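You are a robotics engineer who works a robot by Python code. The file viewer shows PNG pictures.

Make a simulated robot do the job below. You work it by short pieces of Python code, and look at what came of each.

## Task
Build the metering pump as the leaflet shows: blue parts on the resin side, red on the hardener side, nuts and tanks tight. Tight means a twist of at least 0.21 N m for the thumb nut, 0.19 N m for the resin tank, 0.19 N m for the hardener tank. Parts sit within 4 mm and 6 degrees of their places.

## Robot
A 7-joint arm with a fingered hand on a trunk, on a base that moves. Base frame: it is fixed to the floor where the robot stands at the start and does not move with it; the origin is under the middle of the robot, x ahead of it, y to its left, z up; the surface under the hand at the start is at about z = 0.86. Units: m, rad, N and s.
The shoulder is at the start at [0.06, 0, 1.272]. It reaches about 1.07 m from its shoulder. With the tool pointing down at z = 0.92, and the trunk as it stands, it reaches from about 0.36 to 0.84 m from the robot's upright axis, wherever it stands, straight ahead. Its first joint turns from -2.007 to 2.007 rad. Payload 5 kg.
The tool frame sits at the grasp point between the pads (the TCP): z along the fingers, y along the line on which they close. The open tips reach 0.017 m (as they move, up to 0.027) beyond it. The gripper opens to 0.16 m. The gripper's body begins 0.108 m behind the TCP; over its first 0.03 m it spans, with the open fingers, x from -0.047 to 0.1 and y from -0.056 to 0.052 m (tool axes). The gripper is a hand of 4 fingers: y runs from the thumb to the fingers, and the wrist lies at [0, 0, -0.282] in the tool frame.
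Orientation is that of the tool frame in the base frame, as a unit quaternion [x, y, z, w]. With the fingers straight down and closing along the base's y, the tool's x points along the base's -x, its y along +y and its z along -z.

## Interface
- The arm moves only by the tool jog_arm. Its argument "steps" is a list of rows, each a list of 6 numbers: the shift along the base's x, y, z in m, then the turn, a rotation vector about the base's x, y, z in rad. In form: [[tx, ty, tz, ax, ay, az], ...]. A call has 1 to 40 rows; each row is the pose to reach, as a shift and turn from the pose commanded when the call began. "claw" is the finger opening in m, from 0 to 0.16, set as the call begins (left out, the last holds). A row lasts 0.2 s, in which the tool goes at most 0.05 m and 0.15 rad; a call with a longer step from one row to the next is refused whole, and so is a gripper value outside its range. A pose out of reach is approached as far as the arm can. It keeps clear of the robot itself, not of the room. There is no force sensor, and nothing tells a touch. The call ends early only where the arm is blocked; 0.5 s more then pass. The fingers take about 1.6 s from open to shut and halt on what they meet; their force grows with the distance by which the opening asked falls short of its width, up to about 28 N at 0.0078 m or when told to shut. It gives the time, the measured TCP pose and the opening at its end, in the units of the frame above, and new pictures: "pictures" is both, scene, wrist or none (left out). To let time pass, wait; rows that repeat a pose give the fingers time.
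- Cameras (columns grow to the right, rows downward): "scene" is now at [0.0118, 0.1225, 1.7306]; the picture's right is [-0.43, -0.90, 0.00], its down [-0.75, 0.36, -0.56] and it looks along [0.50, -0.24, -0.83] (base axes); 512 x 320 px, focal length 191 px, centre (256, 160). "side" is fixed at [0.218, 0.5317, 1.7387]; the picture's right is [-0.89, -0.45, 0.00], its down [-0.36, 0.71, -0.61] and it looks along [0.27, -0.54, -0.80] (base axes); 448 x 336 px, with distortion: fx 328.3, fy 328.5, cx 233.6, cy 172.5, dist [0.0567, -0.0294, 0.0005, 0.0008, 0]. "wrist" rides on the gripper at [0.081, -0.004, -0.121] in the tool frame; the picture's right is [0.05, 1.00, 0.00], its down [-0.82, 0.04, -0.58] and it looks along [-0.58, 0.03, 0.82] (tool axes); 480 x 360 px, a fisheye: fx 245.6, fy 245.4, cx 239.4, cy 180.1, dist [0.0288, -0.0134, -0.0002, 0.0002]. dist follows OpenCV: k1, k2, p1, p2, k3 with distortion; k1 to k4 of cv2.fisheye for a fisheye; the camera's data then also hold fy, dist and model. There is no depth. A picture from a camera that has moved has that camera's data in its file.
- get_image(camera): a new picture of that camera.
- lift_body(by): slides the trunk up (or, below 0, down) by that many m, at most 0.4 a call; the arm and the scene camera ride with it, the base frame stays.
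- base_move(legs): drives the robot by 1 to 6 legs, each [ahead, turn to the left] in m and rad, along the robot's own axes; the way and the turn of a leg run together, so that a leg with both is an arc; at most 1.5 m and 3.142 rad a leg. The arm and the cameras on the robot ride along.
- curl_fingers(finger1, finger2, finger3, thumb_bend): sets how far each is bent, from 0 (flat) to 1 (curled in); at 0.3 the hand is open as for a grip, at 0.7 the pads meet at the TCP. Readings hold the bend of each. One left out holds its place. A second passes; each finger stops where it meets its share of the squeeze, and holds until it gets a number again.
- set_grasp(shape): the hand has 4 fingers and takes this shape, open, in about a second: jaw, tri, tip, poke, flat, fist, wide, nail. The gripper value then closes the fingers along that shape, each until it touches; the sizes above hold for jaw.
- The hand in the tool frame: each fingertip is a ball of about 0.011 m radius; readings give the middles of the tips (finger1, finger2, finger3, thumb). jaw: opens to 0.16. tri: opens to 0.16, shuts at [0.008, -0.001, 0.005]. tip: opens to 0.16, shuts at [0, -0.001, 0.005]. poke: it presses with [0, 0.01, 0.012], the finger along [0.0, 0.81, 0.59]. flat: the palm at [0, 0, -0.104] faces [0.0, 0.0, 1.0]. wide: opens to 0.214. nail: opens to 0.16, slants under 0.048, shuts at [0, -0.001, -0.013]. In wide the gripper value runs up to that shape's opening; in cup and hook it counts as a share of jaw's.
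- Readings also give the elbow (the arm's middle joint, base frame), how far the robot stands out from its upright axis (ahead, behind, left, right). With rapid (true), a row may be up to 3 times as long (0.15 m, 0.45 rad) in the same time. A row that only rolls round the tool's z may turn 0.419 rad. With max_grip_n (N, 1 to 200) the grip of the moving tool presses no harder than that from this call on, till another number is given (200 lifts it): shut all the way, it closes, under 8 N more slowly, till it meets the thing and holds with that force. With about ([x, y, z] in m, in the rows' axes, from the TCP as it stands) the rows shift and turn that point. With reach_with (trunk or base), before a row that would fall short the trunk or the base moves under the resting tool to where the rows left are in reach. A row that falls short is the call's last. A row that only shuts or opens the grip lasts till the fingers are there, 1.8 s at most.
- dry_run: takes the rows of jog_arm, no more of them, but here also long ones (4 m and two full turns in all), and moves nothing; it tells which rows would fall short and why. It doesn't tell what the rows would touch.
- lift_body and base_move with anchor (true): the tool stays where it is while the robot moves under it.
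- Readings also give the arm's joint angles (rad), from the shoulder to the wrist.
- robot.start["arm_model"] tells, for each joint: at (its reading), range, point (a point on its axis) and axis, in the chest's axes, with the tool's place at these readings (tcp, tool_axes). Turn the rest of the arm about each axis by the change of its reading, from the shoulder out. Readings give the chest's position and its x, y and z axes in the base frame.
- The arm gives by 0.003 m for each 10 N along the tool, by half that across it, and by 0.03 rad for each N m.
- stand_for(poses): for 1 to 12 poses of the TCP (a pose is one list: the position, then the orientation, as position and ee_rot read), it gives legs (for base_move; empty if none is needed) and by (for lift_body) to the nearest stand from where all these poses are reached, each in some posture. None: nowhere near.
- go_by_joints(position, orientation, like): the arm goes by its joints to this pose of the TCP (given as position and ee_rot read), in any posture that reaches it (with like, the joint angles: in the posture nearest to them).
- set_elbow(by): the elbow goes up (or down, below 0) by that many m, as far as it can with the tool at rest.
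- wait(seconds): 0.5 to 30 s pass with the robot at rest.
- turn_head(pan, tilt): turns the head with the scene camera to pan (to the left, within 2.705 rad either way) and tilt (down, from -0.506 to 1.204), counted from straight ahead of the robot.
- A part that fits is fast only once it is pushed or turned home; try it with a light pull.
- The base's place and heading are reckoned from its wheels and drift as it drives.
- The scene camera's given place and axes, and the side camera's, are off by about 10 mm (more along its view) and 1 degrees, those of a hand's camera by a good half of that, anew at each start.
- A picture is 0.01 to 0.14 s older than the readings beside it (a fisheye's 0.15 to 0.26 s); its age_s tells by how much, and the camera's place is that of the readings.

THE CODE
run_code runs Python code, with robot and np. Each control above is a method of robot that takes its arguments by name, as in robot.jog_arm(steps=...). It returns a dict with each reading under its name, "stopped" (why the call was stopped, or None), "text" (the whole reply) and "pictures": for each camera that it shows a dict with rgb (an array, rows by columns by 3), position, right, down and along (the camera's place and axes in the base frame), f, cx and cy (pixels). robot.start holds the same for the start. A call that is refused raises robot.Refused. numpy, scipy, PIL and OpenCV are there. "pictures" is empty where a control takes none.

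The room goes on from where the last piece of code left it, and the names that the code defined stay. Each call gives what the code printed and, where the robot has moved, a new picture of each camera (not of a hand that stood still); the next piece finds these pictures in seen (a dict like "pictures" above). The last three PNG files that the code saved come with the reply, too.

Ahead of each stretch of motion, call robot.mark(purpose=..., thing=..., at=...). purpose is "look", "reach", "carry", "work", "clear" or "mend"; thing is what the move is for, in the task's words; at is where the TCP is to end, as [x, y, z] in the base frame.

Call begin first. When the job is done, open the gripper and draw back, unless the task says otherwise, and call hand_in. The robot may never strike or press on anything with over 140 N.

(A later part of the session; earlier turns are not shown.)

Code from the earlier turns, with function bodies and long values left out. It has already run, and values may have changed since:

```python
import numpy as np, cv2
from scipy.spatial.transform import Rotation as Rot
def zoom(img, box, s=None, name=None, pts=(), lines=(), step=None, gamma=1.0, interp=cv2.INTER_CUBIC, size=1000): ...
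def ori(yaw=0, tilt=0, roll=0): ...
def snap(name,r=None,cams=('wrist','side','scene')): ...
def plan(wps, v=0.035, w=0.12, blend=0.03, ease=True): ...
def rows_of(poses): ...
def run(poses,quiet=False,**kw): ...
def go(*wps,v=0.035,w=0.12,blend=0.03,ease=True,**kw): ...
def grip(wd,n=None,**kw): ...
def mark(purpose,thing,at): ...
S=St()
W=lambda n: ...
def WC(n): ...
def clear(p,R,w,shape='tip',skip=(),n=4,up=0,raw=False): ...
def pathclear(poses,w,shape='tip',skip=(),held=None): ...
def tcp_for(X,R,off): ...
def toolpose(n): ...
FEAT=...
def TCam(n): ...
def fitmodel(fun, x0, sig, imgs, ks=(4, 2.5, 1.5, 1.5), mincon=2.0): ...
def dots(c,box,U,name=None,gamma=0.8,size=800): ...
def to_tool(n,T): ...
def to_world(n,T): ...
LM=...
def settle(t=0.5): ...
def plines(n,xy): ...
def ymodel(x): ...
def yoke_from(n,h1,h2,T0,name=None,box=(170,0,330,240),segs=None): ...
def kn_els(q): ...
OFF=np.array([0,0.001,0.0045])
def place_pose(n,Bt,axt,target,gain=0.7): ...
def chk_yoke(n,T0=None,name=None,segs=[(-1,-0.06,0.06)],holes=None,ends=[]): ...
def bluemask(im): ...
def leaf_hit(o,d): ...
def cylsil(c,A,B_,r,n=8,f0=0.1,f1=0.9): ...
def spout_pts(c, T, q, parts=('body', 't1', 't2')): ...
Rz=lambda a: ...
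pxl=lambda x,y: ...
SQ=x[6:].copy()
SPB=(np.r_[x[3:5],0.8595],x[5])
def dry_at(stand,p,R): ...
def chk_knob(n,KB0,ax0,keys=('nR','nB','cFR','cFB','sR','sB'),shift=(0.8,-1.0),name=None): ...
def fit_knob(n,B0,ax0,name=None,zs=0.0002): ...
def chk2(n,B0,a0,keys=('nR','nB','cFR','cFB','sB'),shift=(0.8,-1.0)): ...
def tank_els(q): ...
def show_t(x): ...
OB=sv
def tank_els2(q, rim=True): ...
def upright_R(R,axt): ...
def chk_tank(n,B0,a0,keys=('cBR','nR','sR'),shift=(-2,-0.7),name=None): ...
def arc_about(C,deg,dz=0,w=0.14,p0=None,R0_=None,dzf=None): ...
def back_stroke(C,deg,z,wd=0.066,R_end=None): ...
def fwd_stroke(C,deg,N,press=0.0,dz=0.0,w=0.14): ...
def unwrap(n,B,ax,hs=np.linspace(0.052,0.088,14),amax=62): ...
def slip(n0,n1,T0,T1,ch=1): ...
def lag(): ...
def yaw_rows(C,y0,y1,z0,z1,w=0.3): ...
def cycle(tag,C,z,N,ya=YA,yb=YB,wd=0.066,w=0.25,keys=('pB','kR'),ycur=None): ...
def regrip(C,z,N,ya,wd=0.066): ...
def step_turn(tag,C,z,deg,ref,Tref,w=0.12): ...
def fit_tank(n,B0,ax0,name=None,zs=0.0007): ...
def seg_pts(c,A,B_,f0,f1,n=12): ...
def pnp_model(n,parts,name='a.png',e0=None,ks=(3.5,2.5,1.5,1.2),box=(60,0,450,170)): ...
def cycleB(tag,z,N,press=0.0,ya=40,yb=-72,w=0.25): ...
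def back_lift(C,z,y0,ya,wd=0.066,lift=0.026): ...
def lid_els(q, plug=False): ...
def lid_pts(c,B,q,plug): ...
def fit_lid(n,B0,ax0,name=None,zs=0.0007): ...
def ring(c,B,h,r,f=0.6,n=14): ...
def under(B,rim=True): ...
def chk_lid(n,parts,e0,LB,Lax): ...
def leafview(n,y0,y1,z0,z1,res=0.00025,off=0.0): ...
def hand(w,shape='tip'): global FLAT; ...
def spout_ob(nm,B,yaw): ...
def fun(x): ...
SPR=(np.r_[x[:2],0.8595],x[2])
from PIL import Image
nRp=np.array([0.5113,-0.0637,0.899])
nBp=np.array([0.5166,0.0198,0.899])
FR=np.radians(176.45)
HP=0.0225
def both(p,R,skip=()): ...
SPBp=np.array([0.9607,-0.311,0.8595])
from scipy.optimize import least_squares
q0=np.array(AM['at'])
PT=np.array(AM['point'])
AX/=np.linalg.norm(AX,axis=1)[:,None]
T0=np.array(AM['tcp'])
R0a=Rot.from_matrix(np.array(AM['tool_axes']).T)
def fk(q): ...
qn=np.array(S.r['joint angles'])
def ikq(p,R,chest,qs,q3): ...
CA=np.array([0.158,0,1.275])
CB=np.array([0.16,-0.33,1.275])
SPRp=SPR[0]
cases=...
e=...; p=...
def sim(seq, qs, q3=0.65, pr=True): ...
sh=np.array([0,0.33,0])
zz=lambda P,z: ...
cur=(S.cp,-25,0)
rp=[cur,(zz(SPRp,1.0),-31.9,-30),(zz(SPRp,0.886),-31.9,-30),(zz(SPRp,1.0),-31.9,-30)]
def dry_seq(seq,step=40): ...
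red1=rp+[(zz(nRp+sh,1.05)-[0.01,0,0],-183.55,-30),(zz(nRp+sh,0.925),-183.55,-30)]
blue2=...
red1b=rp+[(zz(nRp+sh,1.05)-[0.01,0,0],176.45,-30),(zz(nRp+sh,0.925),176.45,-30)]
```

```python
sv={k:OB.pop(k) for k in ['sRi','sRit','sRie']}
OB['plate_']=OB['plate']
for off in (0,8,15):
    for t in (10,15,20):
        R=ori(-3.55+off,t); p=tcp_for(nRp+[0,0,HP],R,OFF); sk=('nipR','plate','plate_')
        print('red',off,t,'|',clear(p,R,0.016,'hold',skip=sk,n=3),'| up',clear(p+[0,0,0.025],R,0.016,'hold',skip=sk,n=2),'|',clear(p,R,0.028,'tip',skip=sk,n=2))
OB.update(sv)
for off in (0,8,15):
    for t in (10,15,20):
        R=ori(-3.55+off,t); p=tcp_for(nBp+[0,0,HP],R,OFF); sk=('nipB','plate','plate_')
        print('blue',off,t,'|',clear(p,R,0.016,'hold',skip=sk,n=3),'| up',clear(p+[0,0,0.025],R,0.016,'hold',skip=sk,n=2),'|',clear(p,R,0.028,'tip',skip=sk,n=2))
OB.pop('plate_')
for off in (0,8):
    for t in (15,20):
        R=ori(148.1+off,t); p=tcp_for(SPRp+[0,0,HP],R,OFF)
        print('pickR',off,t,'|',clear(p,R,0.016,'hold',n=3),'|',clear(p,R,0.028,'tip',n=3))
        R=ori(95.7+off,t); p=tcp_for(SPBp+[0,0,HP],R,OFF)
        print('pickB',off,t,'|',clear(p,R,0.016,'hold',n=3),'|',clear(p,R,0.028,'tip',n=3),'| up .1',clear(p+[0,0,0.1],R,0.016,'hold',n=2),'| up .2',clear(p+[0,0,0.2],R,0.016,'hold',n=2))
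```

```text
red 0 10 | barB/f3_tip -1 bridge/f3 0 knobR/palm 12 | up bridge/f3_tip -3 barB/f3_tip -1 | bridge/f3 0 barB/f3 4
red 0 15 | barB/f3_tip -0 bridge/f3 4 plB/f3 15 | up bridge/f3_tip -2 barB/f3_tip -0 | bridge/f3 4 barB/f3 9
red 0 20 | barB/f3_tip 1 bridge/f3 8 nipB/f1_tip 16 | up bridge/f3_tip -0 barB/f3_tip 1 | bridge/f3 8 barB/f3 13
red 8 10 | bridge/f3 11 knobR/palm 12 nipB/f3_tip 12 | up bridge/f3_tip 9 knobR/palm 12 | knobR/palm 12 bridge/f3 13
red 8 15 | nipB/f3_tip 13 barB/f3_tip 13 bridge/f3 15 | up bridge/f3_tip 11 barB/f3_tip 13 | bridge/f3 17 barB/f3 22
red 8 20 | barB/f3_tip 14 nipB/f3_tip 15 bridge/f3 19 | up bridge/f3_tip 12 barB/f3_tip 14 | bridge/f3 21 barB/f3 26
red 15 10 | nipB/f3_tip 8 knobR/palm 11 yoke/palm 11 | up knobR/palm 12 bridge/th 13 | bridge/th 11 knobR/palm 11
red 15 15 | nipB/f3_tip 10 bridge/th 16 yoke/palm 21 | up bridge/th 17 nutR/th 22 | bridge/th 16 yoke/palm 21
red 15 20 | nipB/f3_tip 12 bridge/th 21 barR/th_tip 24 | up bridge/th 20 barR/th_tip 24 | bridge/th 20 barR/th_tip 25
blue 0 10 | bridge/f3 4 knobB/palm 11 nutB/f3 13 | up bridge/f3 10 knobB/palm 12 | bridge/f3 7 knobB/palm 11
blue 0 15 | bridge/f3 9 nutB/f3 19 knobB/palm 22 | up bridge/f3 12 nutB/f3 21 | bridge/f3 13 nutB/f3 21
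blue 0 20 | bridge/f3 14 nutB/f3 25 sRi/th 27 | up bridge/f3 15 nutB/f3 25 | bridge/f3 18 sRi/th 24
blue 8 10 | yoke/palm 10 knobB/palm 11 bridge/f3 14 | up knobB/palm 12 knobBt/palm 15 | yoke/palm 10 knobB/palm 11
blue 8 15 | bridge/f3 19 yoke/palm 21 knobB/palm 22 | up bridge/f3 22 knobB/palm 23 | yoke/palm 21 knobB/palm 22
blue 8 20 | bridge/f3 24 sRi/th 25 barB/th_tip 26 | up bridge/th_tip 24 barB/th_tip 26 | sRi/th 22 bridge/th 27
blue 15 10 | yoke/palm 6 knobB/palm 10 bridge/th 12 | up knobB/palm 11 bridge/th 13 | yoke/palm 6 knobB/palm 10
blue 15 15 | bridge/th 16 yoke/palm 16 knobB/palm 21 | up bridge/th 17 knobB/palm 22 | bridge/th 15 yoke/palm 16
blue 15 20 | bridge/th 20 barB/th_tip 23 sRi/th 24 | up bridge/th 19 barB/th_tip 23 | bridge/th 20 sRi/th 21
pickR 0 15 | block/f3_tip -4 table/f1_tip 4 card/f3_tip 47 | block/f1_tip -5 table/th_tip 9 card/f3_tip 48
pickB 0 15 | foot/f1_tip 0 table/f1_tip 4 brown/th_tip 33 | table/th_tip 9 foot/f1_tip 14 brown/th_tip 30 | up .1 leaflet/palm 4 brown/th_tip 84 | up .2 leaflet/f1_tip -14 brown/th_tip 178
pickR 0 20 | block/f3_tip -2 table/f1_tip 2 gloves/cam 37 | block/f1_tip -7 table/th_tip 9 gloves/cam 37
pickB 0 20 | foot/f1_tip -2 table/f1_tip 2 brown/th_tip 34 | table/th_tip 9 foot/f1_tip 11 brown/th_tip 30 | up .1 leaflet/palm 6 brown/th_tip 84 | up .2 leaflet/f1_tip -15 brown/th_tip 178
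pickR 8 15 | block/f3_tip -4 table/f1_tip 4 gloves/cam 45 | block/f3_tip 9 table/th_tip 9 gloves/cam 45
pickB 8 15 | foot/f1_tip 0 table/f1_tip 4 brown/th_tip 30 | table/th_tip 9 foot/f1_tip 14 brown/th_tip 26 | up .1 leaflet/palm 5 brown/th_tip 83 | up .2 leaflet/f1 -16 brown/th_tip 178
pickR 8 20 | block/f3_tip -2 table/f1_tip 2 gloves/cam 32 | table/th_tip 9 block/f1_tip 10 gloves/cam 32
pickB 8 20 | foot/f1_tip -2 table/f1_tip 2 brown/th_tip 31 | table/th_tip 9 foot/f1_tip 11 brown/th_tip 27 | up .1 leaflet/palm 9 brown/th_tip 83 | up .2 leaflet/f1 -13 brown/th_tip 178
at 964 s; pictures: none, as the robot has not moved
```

```python
import linecache
ks=[k for k in linecache.cache if str(k).startswith('code')]
import ast
def src_of(name):
    out=None
    for k in ks:
        s=''.join(linecache.cache[k][2])
        if f'def {name}(' in s:
            try:
                for nd in ast.parse(s).body:
                    if isinstance(nd,ast.FunctionDef) and nd.name==name: out=ast.get_source_segment(s,nd)
            except SyntaxError: pass
    return out
for f in ['run','go','plan','grip','settle','note_reading','snap','W','WC','TCam','toolpose','pnp_model','measure','pnp','fitmodel','clear','pathclear','seg_pts','to_tool','to_world','aim_T','lag','rev_points']:
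    print(src_of(f)); print()
```

```text
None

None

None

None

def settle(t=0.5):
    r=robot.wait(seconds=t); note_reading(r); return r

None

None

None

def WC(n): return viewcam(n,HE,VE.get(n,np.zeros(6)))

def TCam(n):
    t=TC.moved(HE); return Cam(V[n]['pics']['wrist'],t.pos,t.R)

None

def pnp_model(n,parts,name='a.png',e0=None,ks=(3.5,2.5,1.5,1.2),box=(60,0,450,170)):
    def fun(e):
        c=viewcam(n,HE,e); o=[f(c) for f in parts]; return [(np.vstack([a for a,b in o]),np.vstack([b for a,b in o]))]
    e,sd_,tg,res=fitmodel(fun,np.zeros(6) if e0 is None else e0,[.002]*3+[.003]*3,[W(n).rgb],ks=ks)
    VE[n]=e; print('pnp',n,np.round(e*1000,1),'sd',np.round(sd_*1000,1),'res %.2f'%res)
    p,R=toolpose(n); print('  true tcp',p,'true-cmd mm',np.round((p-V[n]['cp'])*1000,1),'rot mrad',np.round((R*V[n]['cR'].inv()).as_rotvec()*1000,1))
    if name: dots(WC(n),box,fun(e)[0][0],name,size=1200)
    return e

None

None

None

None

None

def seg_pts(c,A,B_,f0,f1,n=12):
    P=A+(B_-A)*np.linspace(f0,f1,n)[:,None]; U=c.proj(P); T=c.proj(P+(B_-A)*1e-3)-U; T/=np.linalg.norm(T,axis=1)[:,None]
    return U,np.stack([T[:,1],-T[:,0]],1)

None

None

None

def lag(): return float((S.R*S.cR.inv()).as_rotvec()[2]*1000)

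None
at 964 s; pictures: none, as the robot has not moved
```

```python
import types,re
APT=PT.copy(); AAX=AX.copy(); AT0=T0.copy(); Aq0=q0.copy()
def fk(q):
    p=AT0.copy(); R=R0a; e=APT[3].copy()
    for j in range(6,-1,-1):
        dR=Rot.from_rotvec(AAX[j]*(q[j]-Aq0[j])); p=APT[j]+dR.apply(p-APT[j]); R=dR*R
        if j<3: e=APT[j]+dR.apply(e-APT[j])
    return p,R,e
over={'PT','AX','T0','q0','RG','AM','sh','rp','cur','zz','sim','both','HP','FR','CA','CB','ks','cases','sv','qn','OBs','red1','blue2'}
def names(co):
    s=set(co.co_names)
    for c_ in co.co_consts:
        if isinstance(c_,types.CodeType): s|=names(c_)
    return s
for n_,f_ in list(globals().items()):
    if isinstance(f_,types.FunctionType):
        u=names(f_.__code__)&over
        if u: print(n_,f_.__code__.co_filename,u)
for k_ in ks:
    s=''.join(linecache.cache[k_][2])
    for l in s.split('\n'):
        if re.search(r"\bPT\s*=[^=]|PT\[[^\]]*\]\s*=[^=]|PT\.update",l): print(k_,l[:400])
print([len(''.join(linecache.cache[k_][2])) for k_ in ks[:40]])
```

```text
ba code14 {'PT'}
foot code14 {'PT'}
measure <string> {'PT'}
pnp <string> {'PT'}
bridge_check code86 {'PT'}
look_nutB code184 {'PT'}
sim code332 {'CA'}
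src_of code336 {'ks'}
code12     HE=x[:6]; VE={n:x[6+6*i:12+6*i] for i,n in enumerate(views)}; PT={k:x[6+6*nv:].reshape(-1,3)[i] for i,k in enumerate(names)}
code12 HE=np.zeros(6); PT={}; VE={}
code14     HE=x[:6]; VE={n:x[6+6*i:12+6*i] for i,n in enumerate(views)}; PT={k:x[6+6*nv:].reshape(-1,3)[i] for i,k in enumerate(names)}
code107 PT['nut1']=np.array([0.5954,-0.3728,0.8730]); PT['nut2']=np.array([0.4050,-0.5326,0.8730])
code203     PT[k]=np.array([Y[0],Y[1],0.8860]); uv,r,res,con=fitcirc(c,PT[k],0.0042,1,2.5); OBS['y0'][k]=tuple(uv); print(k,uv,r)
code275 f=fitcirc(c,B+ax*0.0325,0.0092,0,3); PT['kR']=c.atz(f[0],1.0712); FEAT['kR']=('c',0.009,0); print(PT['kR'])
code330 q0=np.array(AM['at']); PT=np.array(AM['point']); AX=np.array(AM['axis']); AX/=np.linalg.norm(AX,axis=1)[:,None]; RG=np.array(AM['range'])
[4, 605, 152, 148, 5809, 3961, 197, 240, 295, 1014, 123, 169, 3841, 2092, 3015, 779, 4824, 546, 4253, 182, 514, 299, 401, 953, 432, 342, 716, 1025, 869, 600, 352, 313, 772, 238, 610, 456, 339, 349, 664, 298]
at 964 s; pictures: none, as the robot has not moved
```

```python
import gc
for o in gc.get_objects():
    if isinstance(o,dict) and 'cFR' in o:
        print({k:(np.round(v,4) if isinstance(v,np.ndarray) else v) for k,v in list(o.items())[:20]} if np.ndim(o['cFR'])==1 and len(o['cFR'])==3 else ('other',len(o)))
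print(FEAT)
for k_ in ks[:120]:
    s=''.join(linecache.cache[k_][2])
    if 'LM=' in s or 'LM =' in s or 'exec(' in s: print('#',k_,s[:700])
import glob; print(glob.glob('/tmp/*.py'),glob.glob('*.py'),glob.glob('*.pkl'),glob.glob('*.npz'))
```

```text
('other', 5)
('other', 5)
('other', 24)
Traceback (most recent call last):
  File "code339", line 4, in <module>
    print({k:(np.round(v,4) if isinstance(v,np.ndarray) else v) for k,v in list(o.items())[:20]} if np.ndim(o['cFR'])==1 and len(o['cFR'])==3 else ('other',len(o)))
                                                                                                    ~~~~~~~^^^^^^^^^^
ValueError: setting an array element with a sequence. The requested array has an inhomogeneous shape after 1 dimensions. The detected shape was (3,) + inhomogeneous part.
at 964 s; pictures: none, as the robot has not moved
```

```python
for o in gc.get_objects():
    if isinstance(o,dict) and 'cFR' in o:
        print(len(o),str(o)[:300].replace('\n',' ')) if isinstance(o['cFR'],np.ndarray) and o['cFR'].shape==(3,) else None
print(FEAT)
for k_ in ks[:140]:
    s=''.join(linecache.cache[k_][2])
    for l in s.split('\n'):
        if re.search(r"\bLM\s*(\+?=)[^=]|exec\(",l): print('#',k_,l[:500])
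import glob; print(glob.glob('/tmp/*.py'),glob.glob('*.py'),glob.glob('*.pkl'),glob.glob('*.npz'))
```

```text
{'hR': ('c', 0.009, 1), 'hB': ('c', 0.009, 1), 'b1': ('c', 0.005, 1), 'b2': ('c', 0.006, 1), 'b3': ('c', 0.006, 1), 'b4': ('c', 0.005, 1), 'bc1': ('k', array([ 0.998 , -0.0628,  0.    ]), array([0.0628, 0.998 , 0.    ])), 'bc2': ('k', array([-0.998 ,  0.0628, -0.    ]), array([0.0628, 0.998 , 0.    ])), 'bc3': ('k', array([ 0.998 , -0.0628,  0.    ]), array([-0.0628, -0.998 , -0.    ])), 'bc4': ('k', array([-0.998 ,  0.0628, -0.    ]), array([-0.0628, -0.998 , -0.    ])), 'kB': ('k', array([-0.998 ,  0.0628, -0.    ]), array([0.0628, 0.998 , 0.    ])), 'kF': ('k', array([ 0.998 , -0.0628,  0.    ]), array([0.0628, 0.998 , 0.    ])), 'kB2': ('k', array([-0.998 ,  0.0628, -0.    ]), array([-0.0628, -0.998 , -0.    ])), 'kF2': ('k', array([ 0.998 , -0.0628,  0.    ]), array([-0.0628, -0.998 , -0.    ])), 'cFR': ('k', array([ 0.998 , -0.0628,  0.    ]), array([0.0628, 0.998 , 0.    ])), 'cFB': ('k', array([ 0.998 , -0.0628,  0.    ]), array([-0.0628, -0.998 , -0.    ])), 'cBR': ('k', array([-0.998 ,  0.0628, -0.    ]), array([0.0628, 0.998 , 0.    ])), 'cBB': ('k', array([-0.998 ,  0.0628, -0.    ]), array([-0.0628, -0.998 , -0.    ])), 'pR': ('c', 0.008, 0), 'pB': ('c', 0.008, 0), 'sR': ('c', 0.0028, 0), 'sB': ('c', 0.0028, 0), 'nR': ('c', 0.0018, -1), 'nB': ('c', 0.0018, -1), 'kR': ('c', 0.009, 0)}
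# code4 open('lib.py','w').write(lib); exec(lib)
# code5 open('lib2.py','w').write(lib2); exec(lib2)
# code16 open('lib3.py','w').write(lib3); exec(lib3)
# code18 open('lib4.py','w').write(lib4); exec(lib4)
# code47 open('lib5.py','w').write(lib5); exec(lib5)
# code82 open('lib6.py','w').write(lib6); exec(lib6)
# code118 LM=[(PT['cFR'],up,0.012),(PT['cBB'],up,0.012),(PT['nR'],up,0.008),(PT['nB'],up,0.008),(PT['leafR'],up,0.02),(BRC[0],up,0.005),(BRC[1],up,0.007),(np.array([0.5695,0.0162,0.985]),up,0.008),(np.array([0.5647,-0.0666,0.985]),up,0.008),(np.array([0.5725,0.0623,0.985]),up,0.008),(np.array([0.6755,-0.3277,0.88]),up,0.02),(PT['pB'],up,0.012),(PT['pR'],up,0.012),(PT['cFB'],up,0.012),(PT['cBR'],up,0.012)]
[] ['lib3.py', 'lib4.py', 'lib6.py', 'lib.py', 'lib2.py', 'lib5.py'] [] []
at 964 s; pictures: none, as the robot has not moved
```

```python
PT={'cFR':LM[0][0].copy(),'cBB':LM[1][0].copy(),'nR':LM[2][0].copy(),'nB':LM[3][0].copy(),'leafR':LM[4][0].copy(),'pB':LM[11][0].copy(),'pR':LM[12][0].copy(),'cFB':LM[13][0].copy(),'cBR':LM[14][0].copy()}
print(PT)
libsrc={f:open(f).read() for f in ['lib.py','lib2.py','lib3.py','lib4.py','lib5.py','lib6.py']}
def src2(name):
    out=None
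    for f,s in libsrc.items():
        for nd in ast.parse(s).body:
            if isinstance(nd,(ast.FunctionDef,ast.ClassDef)) and nd.name==name: out=ast.get_source_segment(s,nd)
    return out
for f in ['run','go','plan','grip','note_reading','snap','W','toolpose','measure','pnp','fitmodel','clear','pathclear','to_tool','to_world','aim_T','rev_points','viewcam','mark']:
    print(src_of(f) or src2(f)); print()
```

```text
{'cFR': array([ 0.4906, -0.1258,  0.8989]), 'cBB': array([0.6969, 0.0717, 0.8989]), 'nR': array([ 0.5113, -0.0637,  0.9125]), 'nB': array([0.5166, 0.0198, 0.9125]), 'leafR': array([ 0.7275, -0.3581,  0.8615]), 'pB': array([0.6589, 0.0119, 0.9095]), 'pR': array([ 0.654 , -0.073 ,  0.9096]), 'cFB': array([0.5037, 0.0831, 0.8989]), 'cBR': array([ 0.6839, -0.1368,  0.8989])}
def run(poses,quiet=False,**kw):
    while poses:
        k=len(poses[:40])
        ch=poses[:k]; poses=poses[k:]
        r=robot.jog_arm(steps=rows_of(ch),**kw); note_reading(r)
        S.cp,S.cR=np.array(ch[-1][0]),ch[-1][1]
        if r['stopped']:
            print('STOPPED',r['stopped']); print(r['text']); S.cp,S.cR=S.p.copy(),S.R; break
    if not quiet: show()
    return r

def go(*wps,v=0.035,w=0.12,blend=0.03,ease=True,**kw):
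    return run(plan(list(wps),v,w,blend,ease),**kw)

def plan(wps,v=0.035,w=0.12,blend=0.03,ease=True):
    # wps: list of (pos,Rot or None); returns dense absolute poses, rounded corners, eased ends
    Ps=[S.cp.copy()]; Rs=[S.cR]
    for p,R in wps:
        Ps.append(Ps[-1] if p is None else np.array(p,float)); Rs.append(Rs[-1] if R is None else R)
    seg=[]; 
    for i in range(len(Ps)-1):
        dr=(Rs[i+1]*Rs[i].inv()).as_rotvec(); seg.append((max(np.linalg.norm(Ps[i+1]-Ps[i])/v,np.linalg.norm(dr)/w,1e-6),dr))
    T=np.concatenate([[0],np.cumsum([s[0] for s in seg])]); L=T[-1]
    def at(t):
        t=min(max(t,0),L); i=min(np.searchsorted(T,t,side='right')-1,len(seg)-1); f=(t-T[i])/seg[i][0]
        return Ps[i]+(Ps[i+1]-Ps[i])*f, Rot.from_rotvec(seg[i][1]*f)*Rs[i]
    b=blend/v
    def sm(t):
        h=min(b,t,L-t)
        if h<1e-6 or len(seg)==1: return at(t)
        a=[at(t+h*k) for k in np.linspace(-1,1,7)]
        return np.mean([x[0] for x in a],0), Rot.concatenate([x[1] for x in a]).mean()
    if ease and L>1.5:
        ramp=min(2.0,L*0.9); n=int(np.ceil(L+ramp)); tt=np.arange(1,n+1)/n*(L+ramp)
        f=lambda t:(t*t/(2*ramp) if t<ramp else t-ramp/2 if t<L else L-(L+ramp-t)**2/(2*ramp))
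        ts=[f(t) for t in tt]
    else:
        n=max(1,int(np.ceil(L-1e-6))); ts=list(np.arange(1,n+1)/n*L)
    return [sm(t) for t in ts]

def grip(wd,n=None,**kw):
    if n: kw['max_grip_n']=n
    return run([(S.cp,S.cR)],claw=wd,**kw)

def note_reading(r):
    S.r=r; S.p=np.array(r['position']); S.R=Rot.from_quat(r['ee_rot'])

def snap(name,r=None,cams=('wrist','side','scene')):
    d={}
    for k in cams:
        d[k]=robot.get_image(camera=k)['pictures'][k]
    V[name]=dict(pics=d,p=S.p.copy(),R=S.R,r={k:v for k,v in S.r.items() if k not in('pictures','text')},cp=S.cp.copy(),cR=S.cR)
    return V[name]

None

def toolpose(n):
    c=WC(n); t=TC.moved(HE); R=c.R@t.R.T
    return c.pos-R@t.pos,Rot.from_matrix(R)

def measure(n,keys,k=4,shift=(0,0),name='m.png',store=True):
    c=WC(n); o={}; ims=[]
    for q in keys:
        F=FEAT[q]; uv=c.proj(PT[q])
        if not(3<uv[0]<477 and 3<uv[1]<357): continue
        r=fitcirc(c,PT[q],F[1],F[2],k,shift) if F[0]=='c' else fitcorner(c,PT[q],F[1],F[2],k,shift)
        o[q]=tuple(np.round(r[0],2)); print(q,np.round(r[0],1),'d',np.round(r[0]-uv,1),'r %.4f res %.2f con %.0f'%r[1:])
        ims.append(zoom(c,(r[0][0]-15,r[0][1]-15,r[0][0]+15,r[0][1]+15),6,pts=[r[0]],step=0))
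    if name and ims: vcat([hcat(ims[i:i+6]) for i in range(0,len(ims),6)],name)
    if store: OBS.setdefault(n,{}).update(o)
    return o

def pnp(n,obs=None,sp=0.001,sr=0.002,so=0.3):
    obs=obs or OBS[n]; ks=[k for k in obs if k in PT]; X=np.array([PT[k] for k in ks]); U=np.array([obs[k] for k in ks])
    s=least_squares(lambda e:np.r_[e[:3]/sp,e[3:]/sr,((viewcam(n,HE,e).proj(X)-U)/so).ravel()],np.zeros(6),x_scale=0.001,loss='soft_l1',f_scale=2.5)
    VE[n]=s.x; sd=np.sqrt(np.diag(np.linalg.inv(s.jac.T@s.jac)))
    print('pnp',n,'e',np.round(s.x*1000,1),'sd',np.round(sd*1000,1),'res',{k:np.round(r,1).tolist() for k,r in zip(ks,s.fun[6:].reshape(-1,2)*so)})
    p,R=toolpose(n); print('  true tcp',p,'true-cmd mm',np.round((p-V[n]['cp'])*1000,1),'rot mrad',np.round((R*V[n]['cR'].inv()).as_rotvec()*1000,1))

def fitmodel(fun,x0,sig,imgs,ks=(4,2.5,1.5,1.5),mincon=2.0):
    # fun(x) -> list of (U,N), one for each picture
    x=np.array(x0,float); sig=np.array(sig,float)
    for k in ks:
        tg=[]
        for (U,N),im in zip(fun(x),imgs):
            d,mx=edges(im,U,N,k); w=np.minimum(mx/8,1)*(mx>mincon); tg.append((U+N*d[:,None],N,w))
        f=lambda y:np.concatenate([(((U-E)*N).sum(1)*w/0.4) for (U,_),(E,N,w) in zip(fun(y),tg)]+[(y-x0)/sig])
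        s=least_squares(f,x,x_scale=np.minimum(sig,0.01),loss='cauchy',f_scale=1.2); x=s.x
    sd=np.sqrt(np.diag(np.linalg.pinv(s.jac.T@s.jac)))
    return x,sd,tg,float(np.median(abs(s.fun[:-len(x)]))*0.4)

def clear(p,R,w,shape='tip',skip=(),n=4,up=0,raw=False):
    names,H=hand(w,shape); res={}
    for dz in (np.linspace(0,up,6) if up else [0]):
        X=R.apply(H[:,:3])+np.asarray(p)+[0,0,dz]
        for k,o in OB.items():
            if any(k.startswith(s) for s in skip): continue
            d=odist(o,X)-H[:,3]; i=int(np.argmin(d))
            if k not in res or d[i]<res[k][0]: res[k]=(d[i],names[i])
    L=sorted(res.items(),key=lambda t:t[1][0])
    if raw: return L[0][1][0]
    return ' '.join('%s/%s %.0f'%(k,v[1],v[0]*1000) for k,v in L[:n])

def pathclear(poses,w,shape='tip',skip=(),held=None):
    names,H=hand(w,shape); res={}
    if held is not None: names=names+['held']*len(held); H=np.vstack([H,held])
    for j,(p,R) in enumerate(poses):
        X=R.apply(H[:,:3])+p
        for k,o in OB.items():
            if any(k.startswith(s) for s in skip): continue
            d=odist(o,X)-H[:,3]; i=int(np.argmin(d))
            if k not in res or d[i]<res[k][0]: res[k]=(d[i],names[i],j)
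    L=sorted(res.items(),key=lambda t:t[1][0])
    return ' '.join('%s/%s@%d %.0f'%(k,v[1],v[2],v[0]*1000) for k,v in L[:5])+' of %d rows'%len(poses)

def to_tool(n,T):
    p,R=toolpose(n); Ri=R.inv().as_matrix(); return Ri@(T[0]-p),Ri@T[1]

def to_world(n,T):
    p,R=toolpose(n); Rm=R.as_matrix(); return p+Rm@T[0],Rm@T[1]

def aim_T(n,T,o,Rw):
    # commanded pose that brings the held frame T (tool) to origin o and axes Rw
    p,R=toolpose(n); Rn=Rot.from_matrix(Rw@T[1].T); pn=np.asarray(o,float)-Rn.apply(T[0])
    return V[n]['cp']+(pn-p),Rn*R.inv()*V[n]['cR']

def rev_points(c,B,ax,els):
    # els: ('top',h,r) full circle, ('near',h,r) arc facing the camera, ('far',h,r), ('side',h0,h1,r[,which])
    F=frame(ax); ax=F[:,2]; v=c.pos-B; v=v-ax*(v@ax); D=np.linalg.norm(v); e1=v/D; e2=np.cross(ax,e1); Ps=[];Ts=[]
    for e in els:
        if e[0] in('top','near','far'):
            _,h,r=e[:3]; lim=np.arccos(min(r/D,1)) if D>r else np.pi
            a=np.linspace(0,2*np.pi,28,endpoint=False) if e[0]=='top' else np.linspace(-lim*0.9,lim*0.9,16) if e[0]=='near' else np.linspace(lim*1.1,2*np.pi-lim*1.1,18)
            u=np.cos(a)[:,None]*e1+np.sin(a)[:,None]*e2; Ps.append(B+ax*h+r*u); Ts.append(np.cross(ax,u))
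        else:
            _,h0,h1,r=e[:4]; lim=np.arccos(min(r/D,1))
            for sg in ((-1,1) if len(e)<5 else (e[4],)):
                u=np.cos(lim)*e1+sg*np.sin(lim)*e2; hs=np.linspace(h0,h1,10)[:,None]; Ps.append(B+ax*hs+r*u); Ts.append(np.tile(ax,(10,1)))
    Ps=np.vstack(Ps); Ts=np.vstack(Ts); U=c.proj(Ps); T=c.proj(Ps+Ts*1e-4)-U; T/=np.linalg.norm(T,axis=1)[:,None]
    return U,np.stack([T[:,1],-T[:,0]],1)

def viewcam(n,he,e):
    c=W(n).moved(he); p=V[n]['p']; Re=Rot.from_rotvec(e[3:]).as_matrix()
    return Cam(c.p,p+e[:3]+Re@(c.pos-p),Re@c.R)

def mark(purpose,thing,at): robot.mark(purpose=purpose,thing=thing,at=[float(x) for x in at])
at 964 s; pictures: none, as the robot has not moved
```

```python
for k_ in ['sRi','sRit','sRie']: OB.pop(k_,None)
spout_ob('spR',SPR[0],SPR[1]); spout_ob('spB',SPBp,SPB[1])
YR=np.degrees(SPR[1])+180+10-360; TR_=22
Rr=ori(YR,TR_); pg=tcp_for(SPR[0]+[0,0,0.0235],Rr,OFF); ph=pg+[0,0,0.038]
wps=[(np.array([0.675,0.08,1.11]),ori(-65,3)),(np.array([0.72,0.24,1.07]),ori(-135,12)),(ph+[0,0,0.045],ori(YR+8,TR_)),(ph,Rr)]
poses=plan(wps,v=0.035,w=0.14,blend=0.03); print(pathclear(poses,0.032,'tip'))
r=robot.dry_run(steps=rows_of(poses)); print(r['text'][:200])
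print(clear(pg,Rr,0.030,'tip',skip=('spR',),n=4),'|',clear(pg,Rr,0.030,'tip',n=4,up=0.04),'|',clear(pg,Rr,0.016,'hold',skip=('spR',),n=3))
if 'every row' in r['text']:
    mark('reach','red spout',pg)
    run(poses,claw=0.031); settle(); snap('sr0')
    Image.fromarray(W('sr0').rgb).resize((960,720),Image.LANCZOS).save('b.png')
```

```text
spR/f2_tip@24 22 spRt/f2_tip@24 28 lidBik/th_tip@0 33 block/f2_tip@24 34 spRe/f2_tip@24 42 of 25 rows
every row is in reach
fingertips at the last pose, as now bent (base frame): [[0.73, 0.192, 0.927], [0.733, 0.295, 0.918], [0.679, 0.212, 0.95], [0.756, 0.348, 0.921]]
table/th_tip 10 block/f2_tip 13 gloves/cam 27 card/f3_tip 66 | spR/f2_tip 3 spRt/f2_tip 9 table/th_tip 10 block/f2_tip 13 | block/f3_tip 0 table/f1_tip 2 gloves/cam 27
t=969.1 stop None p [0.7467 0.3203 0.9241] err mm [-1.9 -0.1 -1.1] rot err mrad [-7.7 -1.3 -3.6] w 0.0291 bend [0.02, 0.62, 0.02, 0.63]
   tips [[0.0294, 0.1234, -0.0128], [-0.0001, 0.0261, 0.0065], [-0.03, 0.1235, -0.015], [-0.0003, -0.0277, 0.0052]] J [-0.328, 1.119, 0.169, 1.173, -0.246, 1.333, 1.936] chest [0.1578, -0.0002, 1.2766]
at 970 s; pictures: scene, wrist, side, b.png
```

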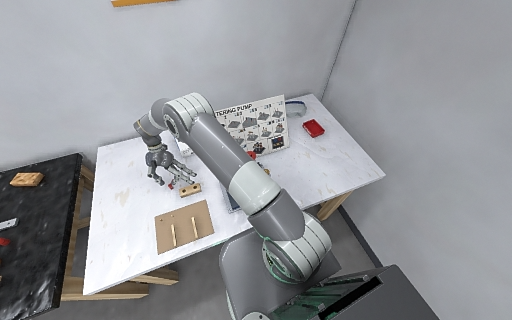

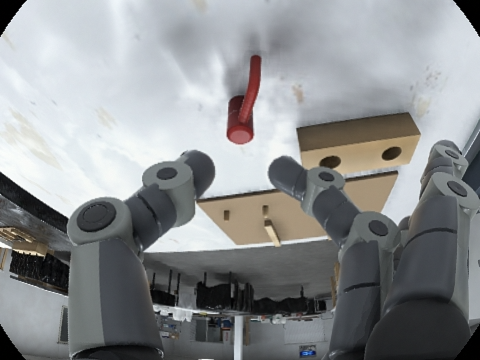

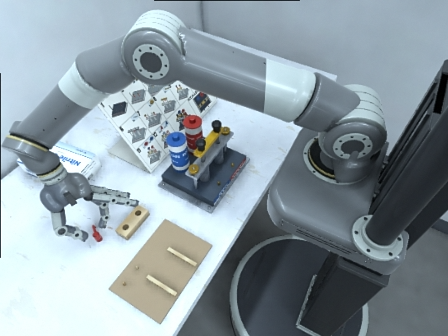

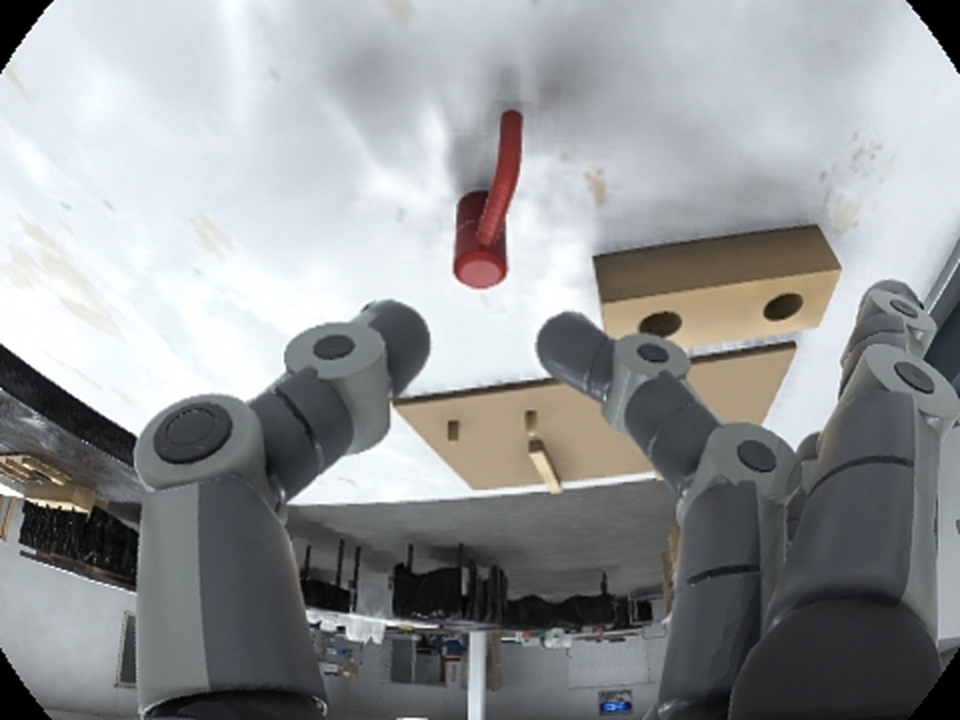

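```python
c=WC('sr0')
print('pole foot',c.atz((239,315),0.0),'cam',c.pos)
def fit_spout(c,B0,yaw,name='a.png',sig=(.004,.004,.0008,.15),parts=('body','t1','t2'),q=None,ks=(4,2.5,1.5,1.2)):
    q=SQ if q is None else q
    fun=lambda x:[spout_pts(c,(x[:3],Rz(x[3])),q,parts)]
    x,sdv,tg,res=fitmodel(fun,np.r_[B0,yaw],sig,[c.rgb],ks=ks); print('spout',x[:3].round(4),'yaw %.1f'%np.degrees(x[3]),'sd',(sdv*1000).round(1),'res %.2f'%res)
    U=fun(x)[0][0]; im=dots(c,(U[:,0].min()-18,U[:,1].min()-8,U[:,0].max()+18,U[:,1].max()+8),U,name,gamma=0.7,size=900)
    return x[:3],x[3],im
X0=c.atz((240,134.5),0.8905); print(X0)
Bs,ys,im=fit_spout(c,np.r_[X0[:2],0.8595],SPR[1])
zoom(c,(200,45,290,155),9,'b.png',gamma=0.7,step=0)
```

```text
pole foot [-32.4183  12.4109   0.    ] cam [0.8561 0.2808 1.0011]
[0.747  0.3215 0.8905]
spout [0.7481 0.3213 0.8609] yaw -32.7 sd [0.4 0.2 0.5 2.6] res 0.23
at 970 s; pictures: a.png, b.png
```

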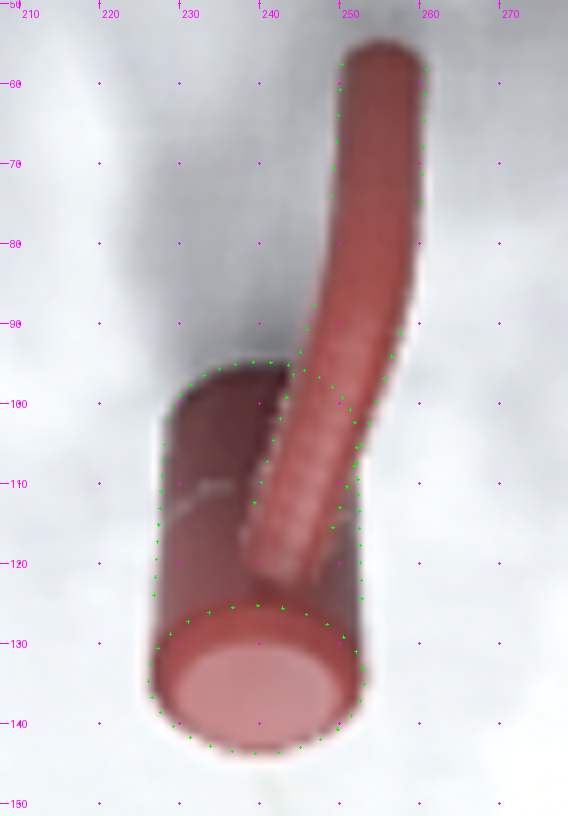

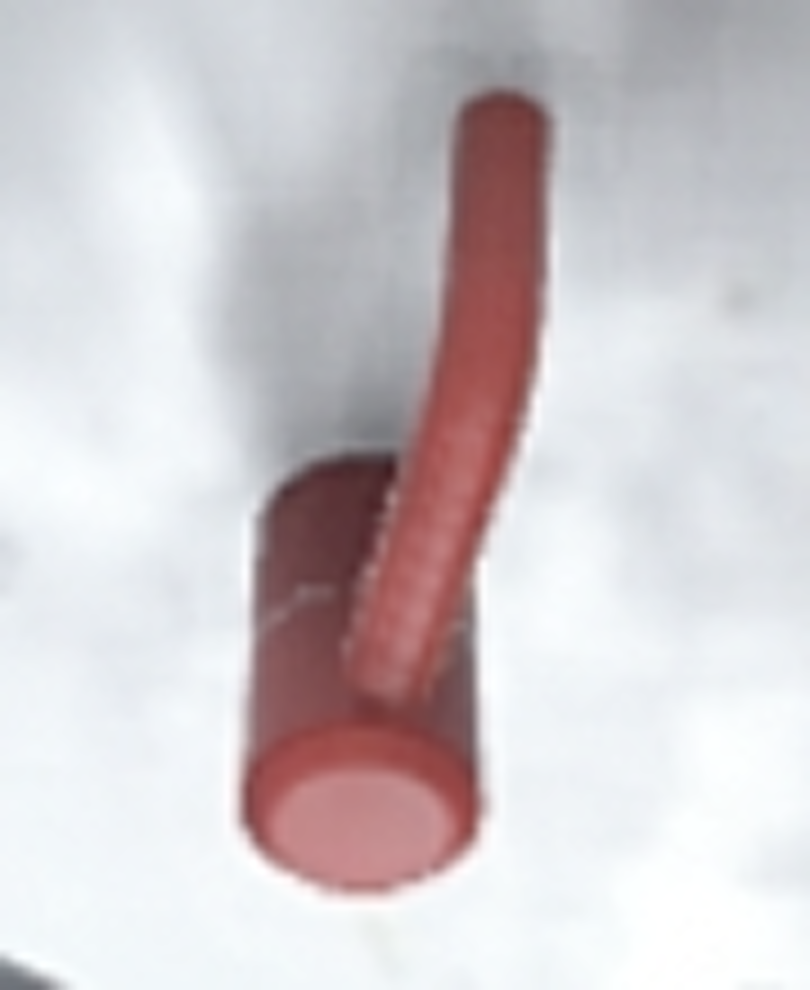

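```python
Bs=np.array([0.7476,0.3214,0.8602]); p_,R_=toolpose('sr0')
pg=S.cp+(Bs+[0,0,0.0228]-R_.apply(OFF)-p_); print(pg,S.cp)
go((np.r_[pg[:2],S.cp[2]-0.008],None),(pg,None),v=0.011,blend=0.005); settle(); snap('sr1')
c=WC('sr1'); B1,y1,im=fit_spout(c,Bs,ys,sig=(.003,.003,.001,.1))
p_,R_=toolpose('sr1'); print('pinch point of spout in tool',R_.inv().apply(B1+[0,0,0.0228]-p_))
zoom(c,(170,90,310,220),7,'b.png',gamma=0.7,step=0)
```

```text
[0.7528 0.3202 0.8881] [0.7486 0.3204 0.9252]
t=971.1 stop None p [0.75   0.3197 0.8875] err mm [-2.8 -0.5 -0.6] rot err mrad [-6.2 -3.6 -4. ] w 0.0291 bend [0.02, 0.62, 0.02, 0.63]
   tips [[0.0294, 0.1234, -0.0128], [-0.0001, 0.0261, 0.0065], [-0.03, 0.1235, -0.015], [-0.0003, -0.0277, 0.0052]] J [-0.332, 1.194, 0.162, 1.121, -0.236, 1.304, 1.93] chest [0.1579, -0.0004, 1.2766]
spout [0.749  0.3199 0.8609] yaw -32.7 sd [0.4 0.2 0.3 2.5] res 0.23
pinch point of spout in tool [0.0007 0.0014 0.004 ]
at 972 s; pictures: scene, wrist, side, a.png, b.png
```

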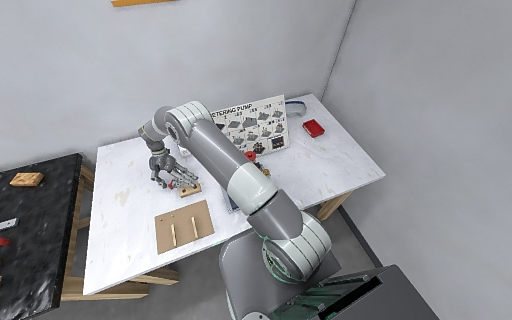

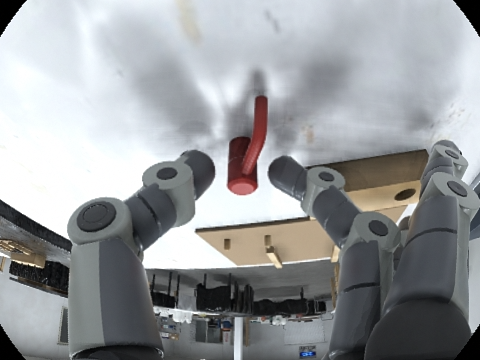

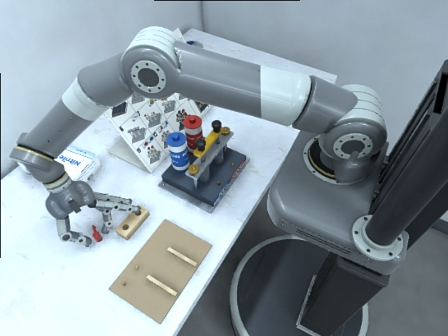

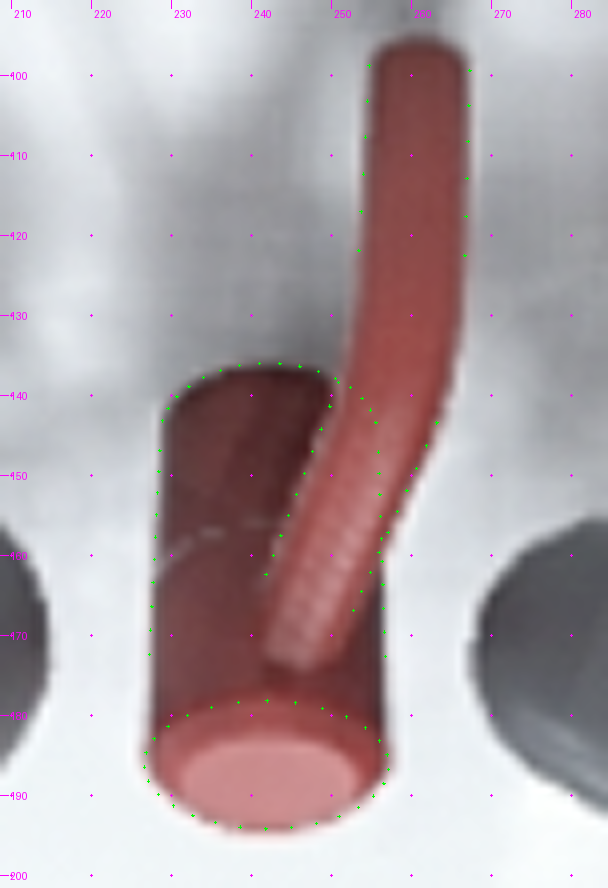

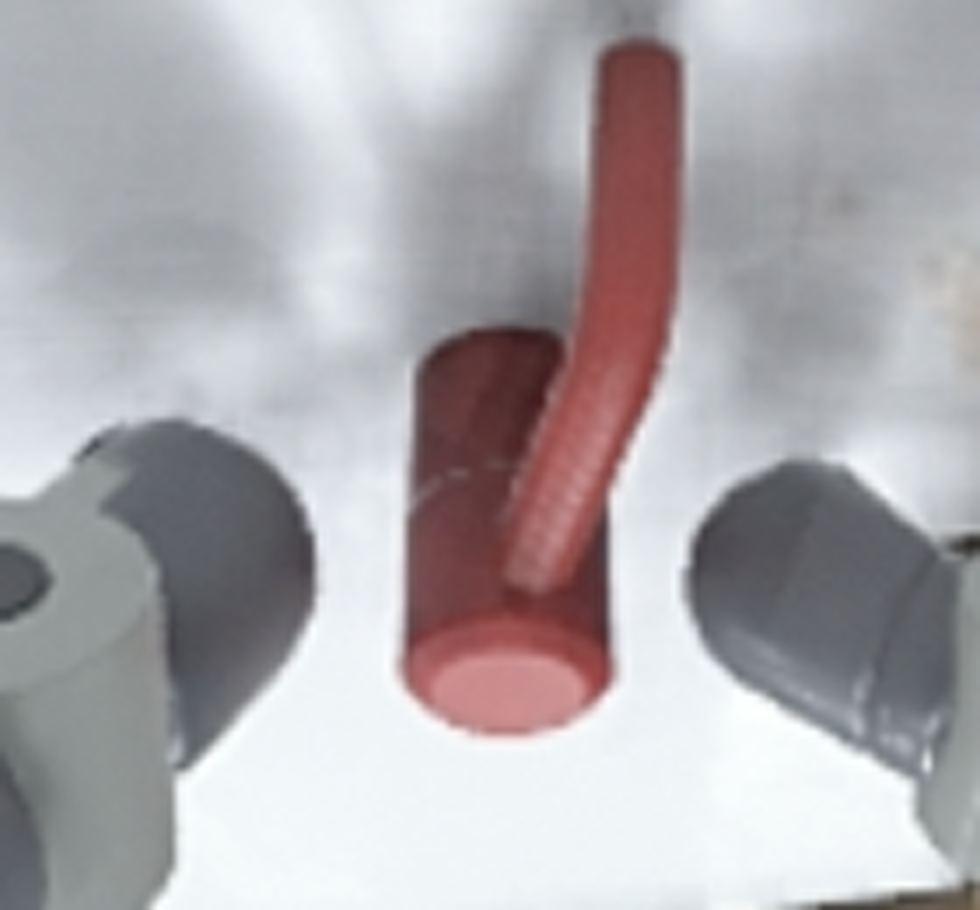

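```python
grip(0.0,24); snap('sr2',cams=('wrist',))
print(S.r['width'])
if 0.011<S.r['width']<0.021:
    mark('carry','red spout',nRp+[0,0,0.027])
    go((S.cp+[0,0,0.04],None),v=0.014); settle(); snap('sr3')
    def fit_held(n,T,name='a.png',sig=(.002,.001,.002,.1,.1,.1),parts=('body','t1','t2'),ks=(4,2.5,1.5,1.2)):
        c=TCam(n)
        mk=lambda x:(T[0]+x[:3],Rot.from_rotvec(x[3:]).as_matrix()@T[1])
        fun=lambda x:[spout_pts(c,mk(x),SQ,parts)]
        x,sdv,tg,res=fitmodel(fun,np.zeros(6),sig,[c.rgb],ks=ks); Tn=mk(x)
        print('held: bottom',Tn[0].round(4),'pinch',(Tn[0]+Tn[1][:,2]*0.0228).round(4),'change',(x*1000).round(1),'sd',(sdv*1000).round(1),'res %.2f'%res)
        U=fun(x)[0][0]
        if name: dots(c,(U[:,0].min()-18,U[:,1].min()-8,U[:,0].max()+18,U[:,1].max()+8),U,name,gamma=0.7,size=900)
        return Tn
    TS0=to_tool('sr1',(B1,Rz(y1)))
    TS=fit_held('sr3',TS0)
    o,Rw=to_world('sr3',TS); print('axis',Rw[:,2],'yaw',np.degrees(np.arctan2(Rw[1,0],Rw[0,0])))
```

```text
t=973.1 stop None p [0.7499 0.3199 0.8874] err mm [-2.9 -0.3 -0.7] rot err mrad [-6.2 -3.6 -4. ] w 0.0135 bend [0.16, 0.67, 0.13, 0.67]
   tips [[0.0296, 0.1062, -0.0006], [0.0003, 0.0165, 0.006], [-0.0303, 0.1117, -0.0057], [0.0002, -0.0183, 0.0046]] J [-0.333, 1.194, 0.162, 1.122, -0.236, 1.304, 1.932] chest [0.158, -0.0003, 1.2766]
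0.0135
t=974.5 stop None p [0.7511 0.3194 0.9261] err mm [-1.7 -0.8 -2. ] rot err mrad [-6.2 -3.6 -4. ] w 0.0132 bend [0.15, 0.67, 0.28, 0.67]
   tips [[0.0302, 0.1083, -0.0024], [0.0003, 0.0165, 0.006], [-0.0302, 0.0944, 0.0037], [0.0002, -0.0183, 0.0046]] J [-0.333, 1.121, 0.157, 1.154, -0.243, 1.351, 1.922] chest [0.158, -0.0002, 1.2766]
held: bottom [0.0087 0.0011 0.0246] pinch [0.0003 0.0019 0.0034] change [-0.5 -0.3 -0.6 35.5 -0.6  6.9] sd [0.2 0.1 0.4 4.6 6.6 2.5] res 0.21
axis [-0.0107 -0.0278  0.9996] yaw -33.72692294073446
at 975 s; pictures: scene, wrist, side, a.png
```

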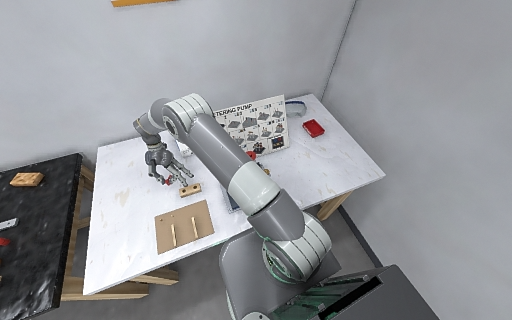

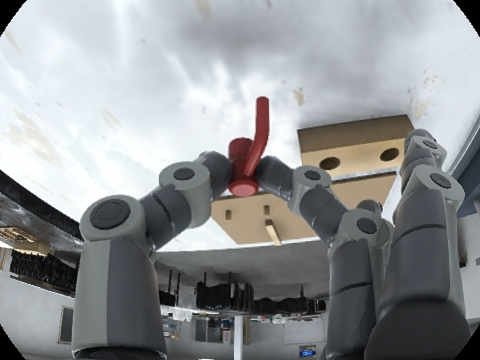

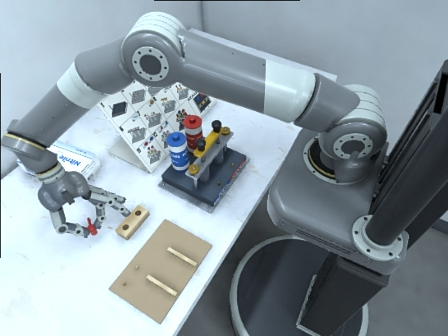

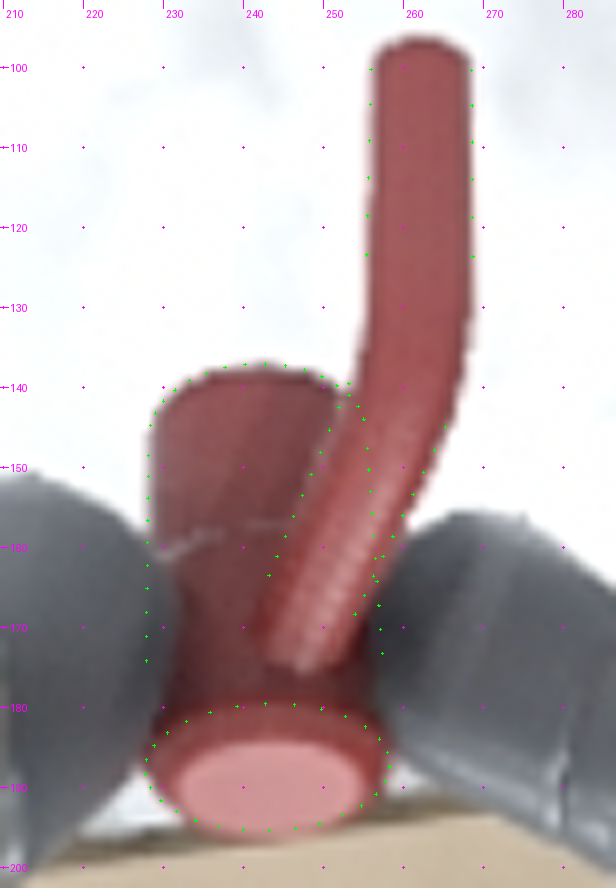

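```python
for k_ in ['spR','spRt','spRe']: OB.pop(k_,None)
RW=Rz(FR); Rpl=Rot.from_matrix(RW@TS[1].T); print('placing R vs ori(6.45,22)',np.degrees((Rpl*ori(6.45,22).inv()).as_rotvec()))
def held_pts(T): return np.array([np.r_[T[0]+T[1]@np.array(a[:3]),a[3]] for a in [(0,0,0.004,0.0087),(0,0,0.024,0.0087),(0.02,0,0.0245,0.0032),(0.036,0,0.024,0.0032),(0.042,0,0.003,0.0032)]])
pre=np.array([0.505,0.305,1.105])
wps=[(np.array([0.735,0.32,1.00]),ori(YR+20,22)),(np.array([0.66,0.32,1.07]),ori(-110,18)),(np.array([0.57,0.315,1.10]),ori(-40,20)),(pre,Rpl)]
poses=plan(wps,v=0.03,w=0.135,blend=0.03); print(pathclear(poses,0.016,'hold',held=held_pts(TS)))
pfin=nRp+sh-Rpl.apply(TS[0])
sv_=(S.cp,S.cR)
r=robot.dry_run(steps=rows_of(poses)); print(r['text'][:200])
r=robot.dry_run(steps=rows_of(poses[2::3]+[poses[-1],(pfin+[-0.012,0.01,0.09],Rpl),(pfin+[0,0,0.03],Rpl),(pfin+[0,0,-0.008],Rpl)])); print(r['text'][:300])
```

```text
placing R vs ori(6.45,22) [1.8886 0.6089 1.6868]
block/f1_tip@0 38 table/held@0 44 gloves/cam@0 66 card/f3_tip@0 95 base/f1_tip@0 142 of 30 rows
would fall short: row 25, 26, 27, 28, 29, 30 (row 25: the arm would meet the robot's body; short by 0.002 m and 1.1 rad; another posture of the arm reaches the last pose; with reach_with the robot loo
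would fall short: row 9, 10, 11, 12, 13, 14 (row 9: the arm would meet the robot's body; short by 0.005 m and 0.977 rad; another posture of the arm reaches the last pose; with reach_with the robot looks for a place from which the rows are in reach)
fingertips at the last pose, as now bent (base fram
at 975 s; pictures: scene, wrist, side
```

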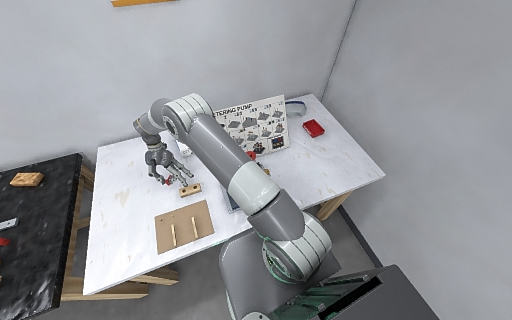

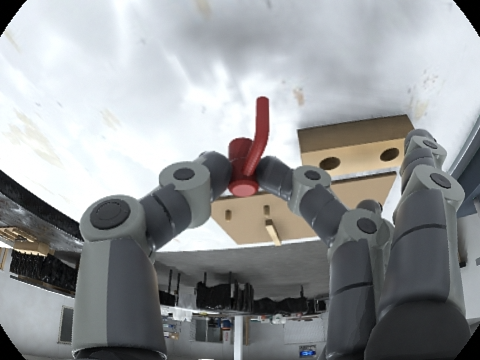

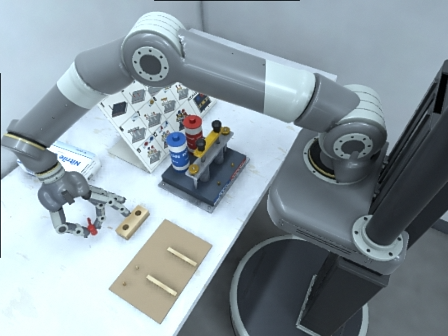

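```python
def trial(pre,mid,shv=sh,verbose=True):
    wps=[(np.array([0.735,0.325,0.98]),ori(YR+20,22)),(mid,ori(-110,18)),((mid+2*pre)/3,ori(-40,20)),(pre,Rpl)]
    poses=plan(wps,v=0.03,w=0.135,blend=0.03)
    pfin=nRp+shv-Rpl.apply(TS[0])
    rows=poses[1::2]+[poses[-1],((pre+pfin+[0,0,0.04])/2,Rpl),(pfin+[0,0,0.03],Rpl),(pfin+[0,0,-0.008],Rpl)]
    r=robot.dry_run(steps=rows_of(rows)); print(pre,shv[1],len(rows),r['text'].split('\n')[0][:170])
    return poses
for shv in (sh,np.array([0,0.36,0])):
    trial(np.array([0.47,0.41,1.0]),np.array([0.66,0.36,1.0]),shv)
    trial(np.array([0.49,0.38,0.97]),np.array([0.66,0.35,0.98]),shv)
    trial(np.array([0.62,0.33,1.13]),np.array([0.70,0.33,1.07]),shv)
```

```text
[0.47 0.41 1.  ] 0.33 19 would fall short: row 13, 14, 15, 16, 17, 18, 19 (row 13: the arm would meet the robot's body; short by 0.004 m and 1.257 rad; another posture of the arm reaches the last
[0.49 0.38 0.97] 0.33 19 would fall short: row 13, 14 (row 13: joint 5, 7 at its end (1 is at the shoulder); short by 0.003 m and 0.297 rad; another posture of the arm reaches the last pose; with
[0.62 0.33 1.13] 0.33 19 would fall short: row 13, 14, 15, 16, 17, 18, 19 (row 13: the arm would meet the robot's body; short by 0.001 m and 0.768 rad; another posture of the arm reaches the last
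[0.47 0.41 1.  ] 0.36 19 would fall short: row 13, 14, 15, 16, 17, 18, 19 (row 13: the arm would meet the robot's body; short by 0.004 m and 1.257 rad; another posture of the arm reaches the last
[0.49 0.38 0.97] 0.36 19 would fall short: row 13, 14 (row 13: joint 5, 7 at its end (1 is at the shoulder); short by 0.003 m and 0.297 rad; another posture of the arm reaches the last pose; with
[0.62 0.33 1.13] 0.36 19 would fall short: row 13, 14, 15, 16, 17, 18, 19 (row 13: the arm would meet the robot's body; short by 0.001 m and 0.768 rad; another posture of the arm reaches the last
at 975 s; pictures: scene, wrist, side
```

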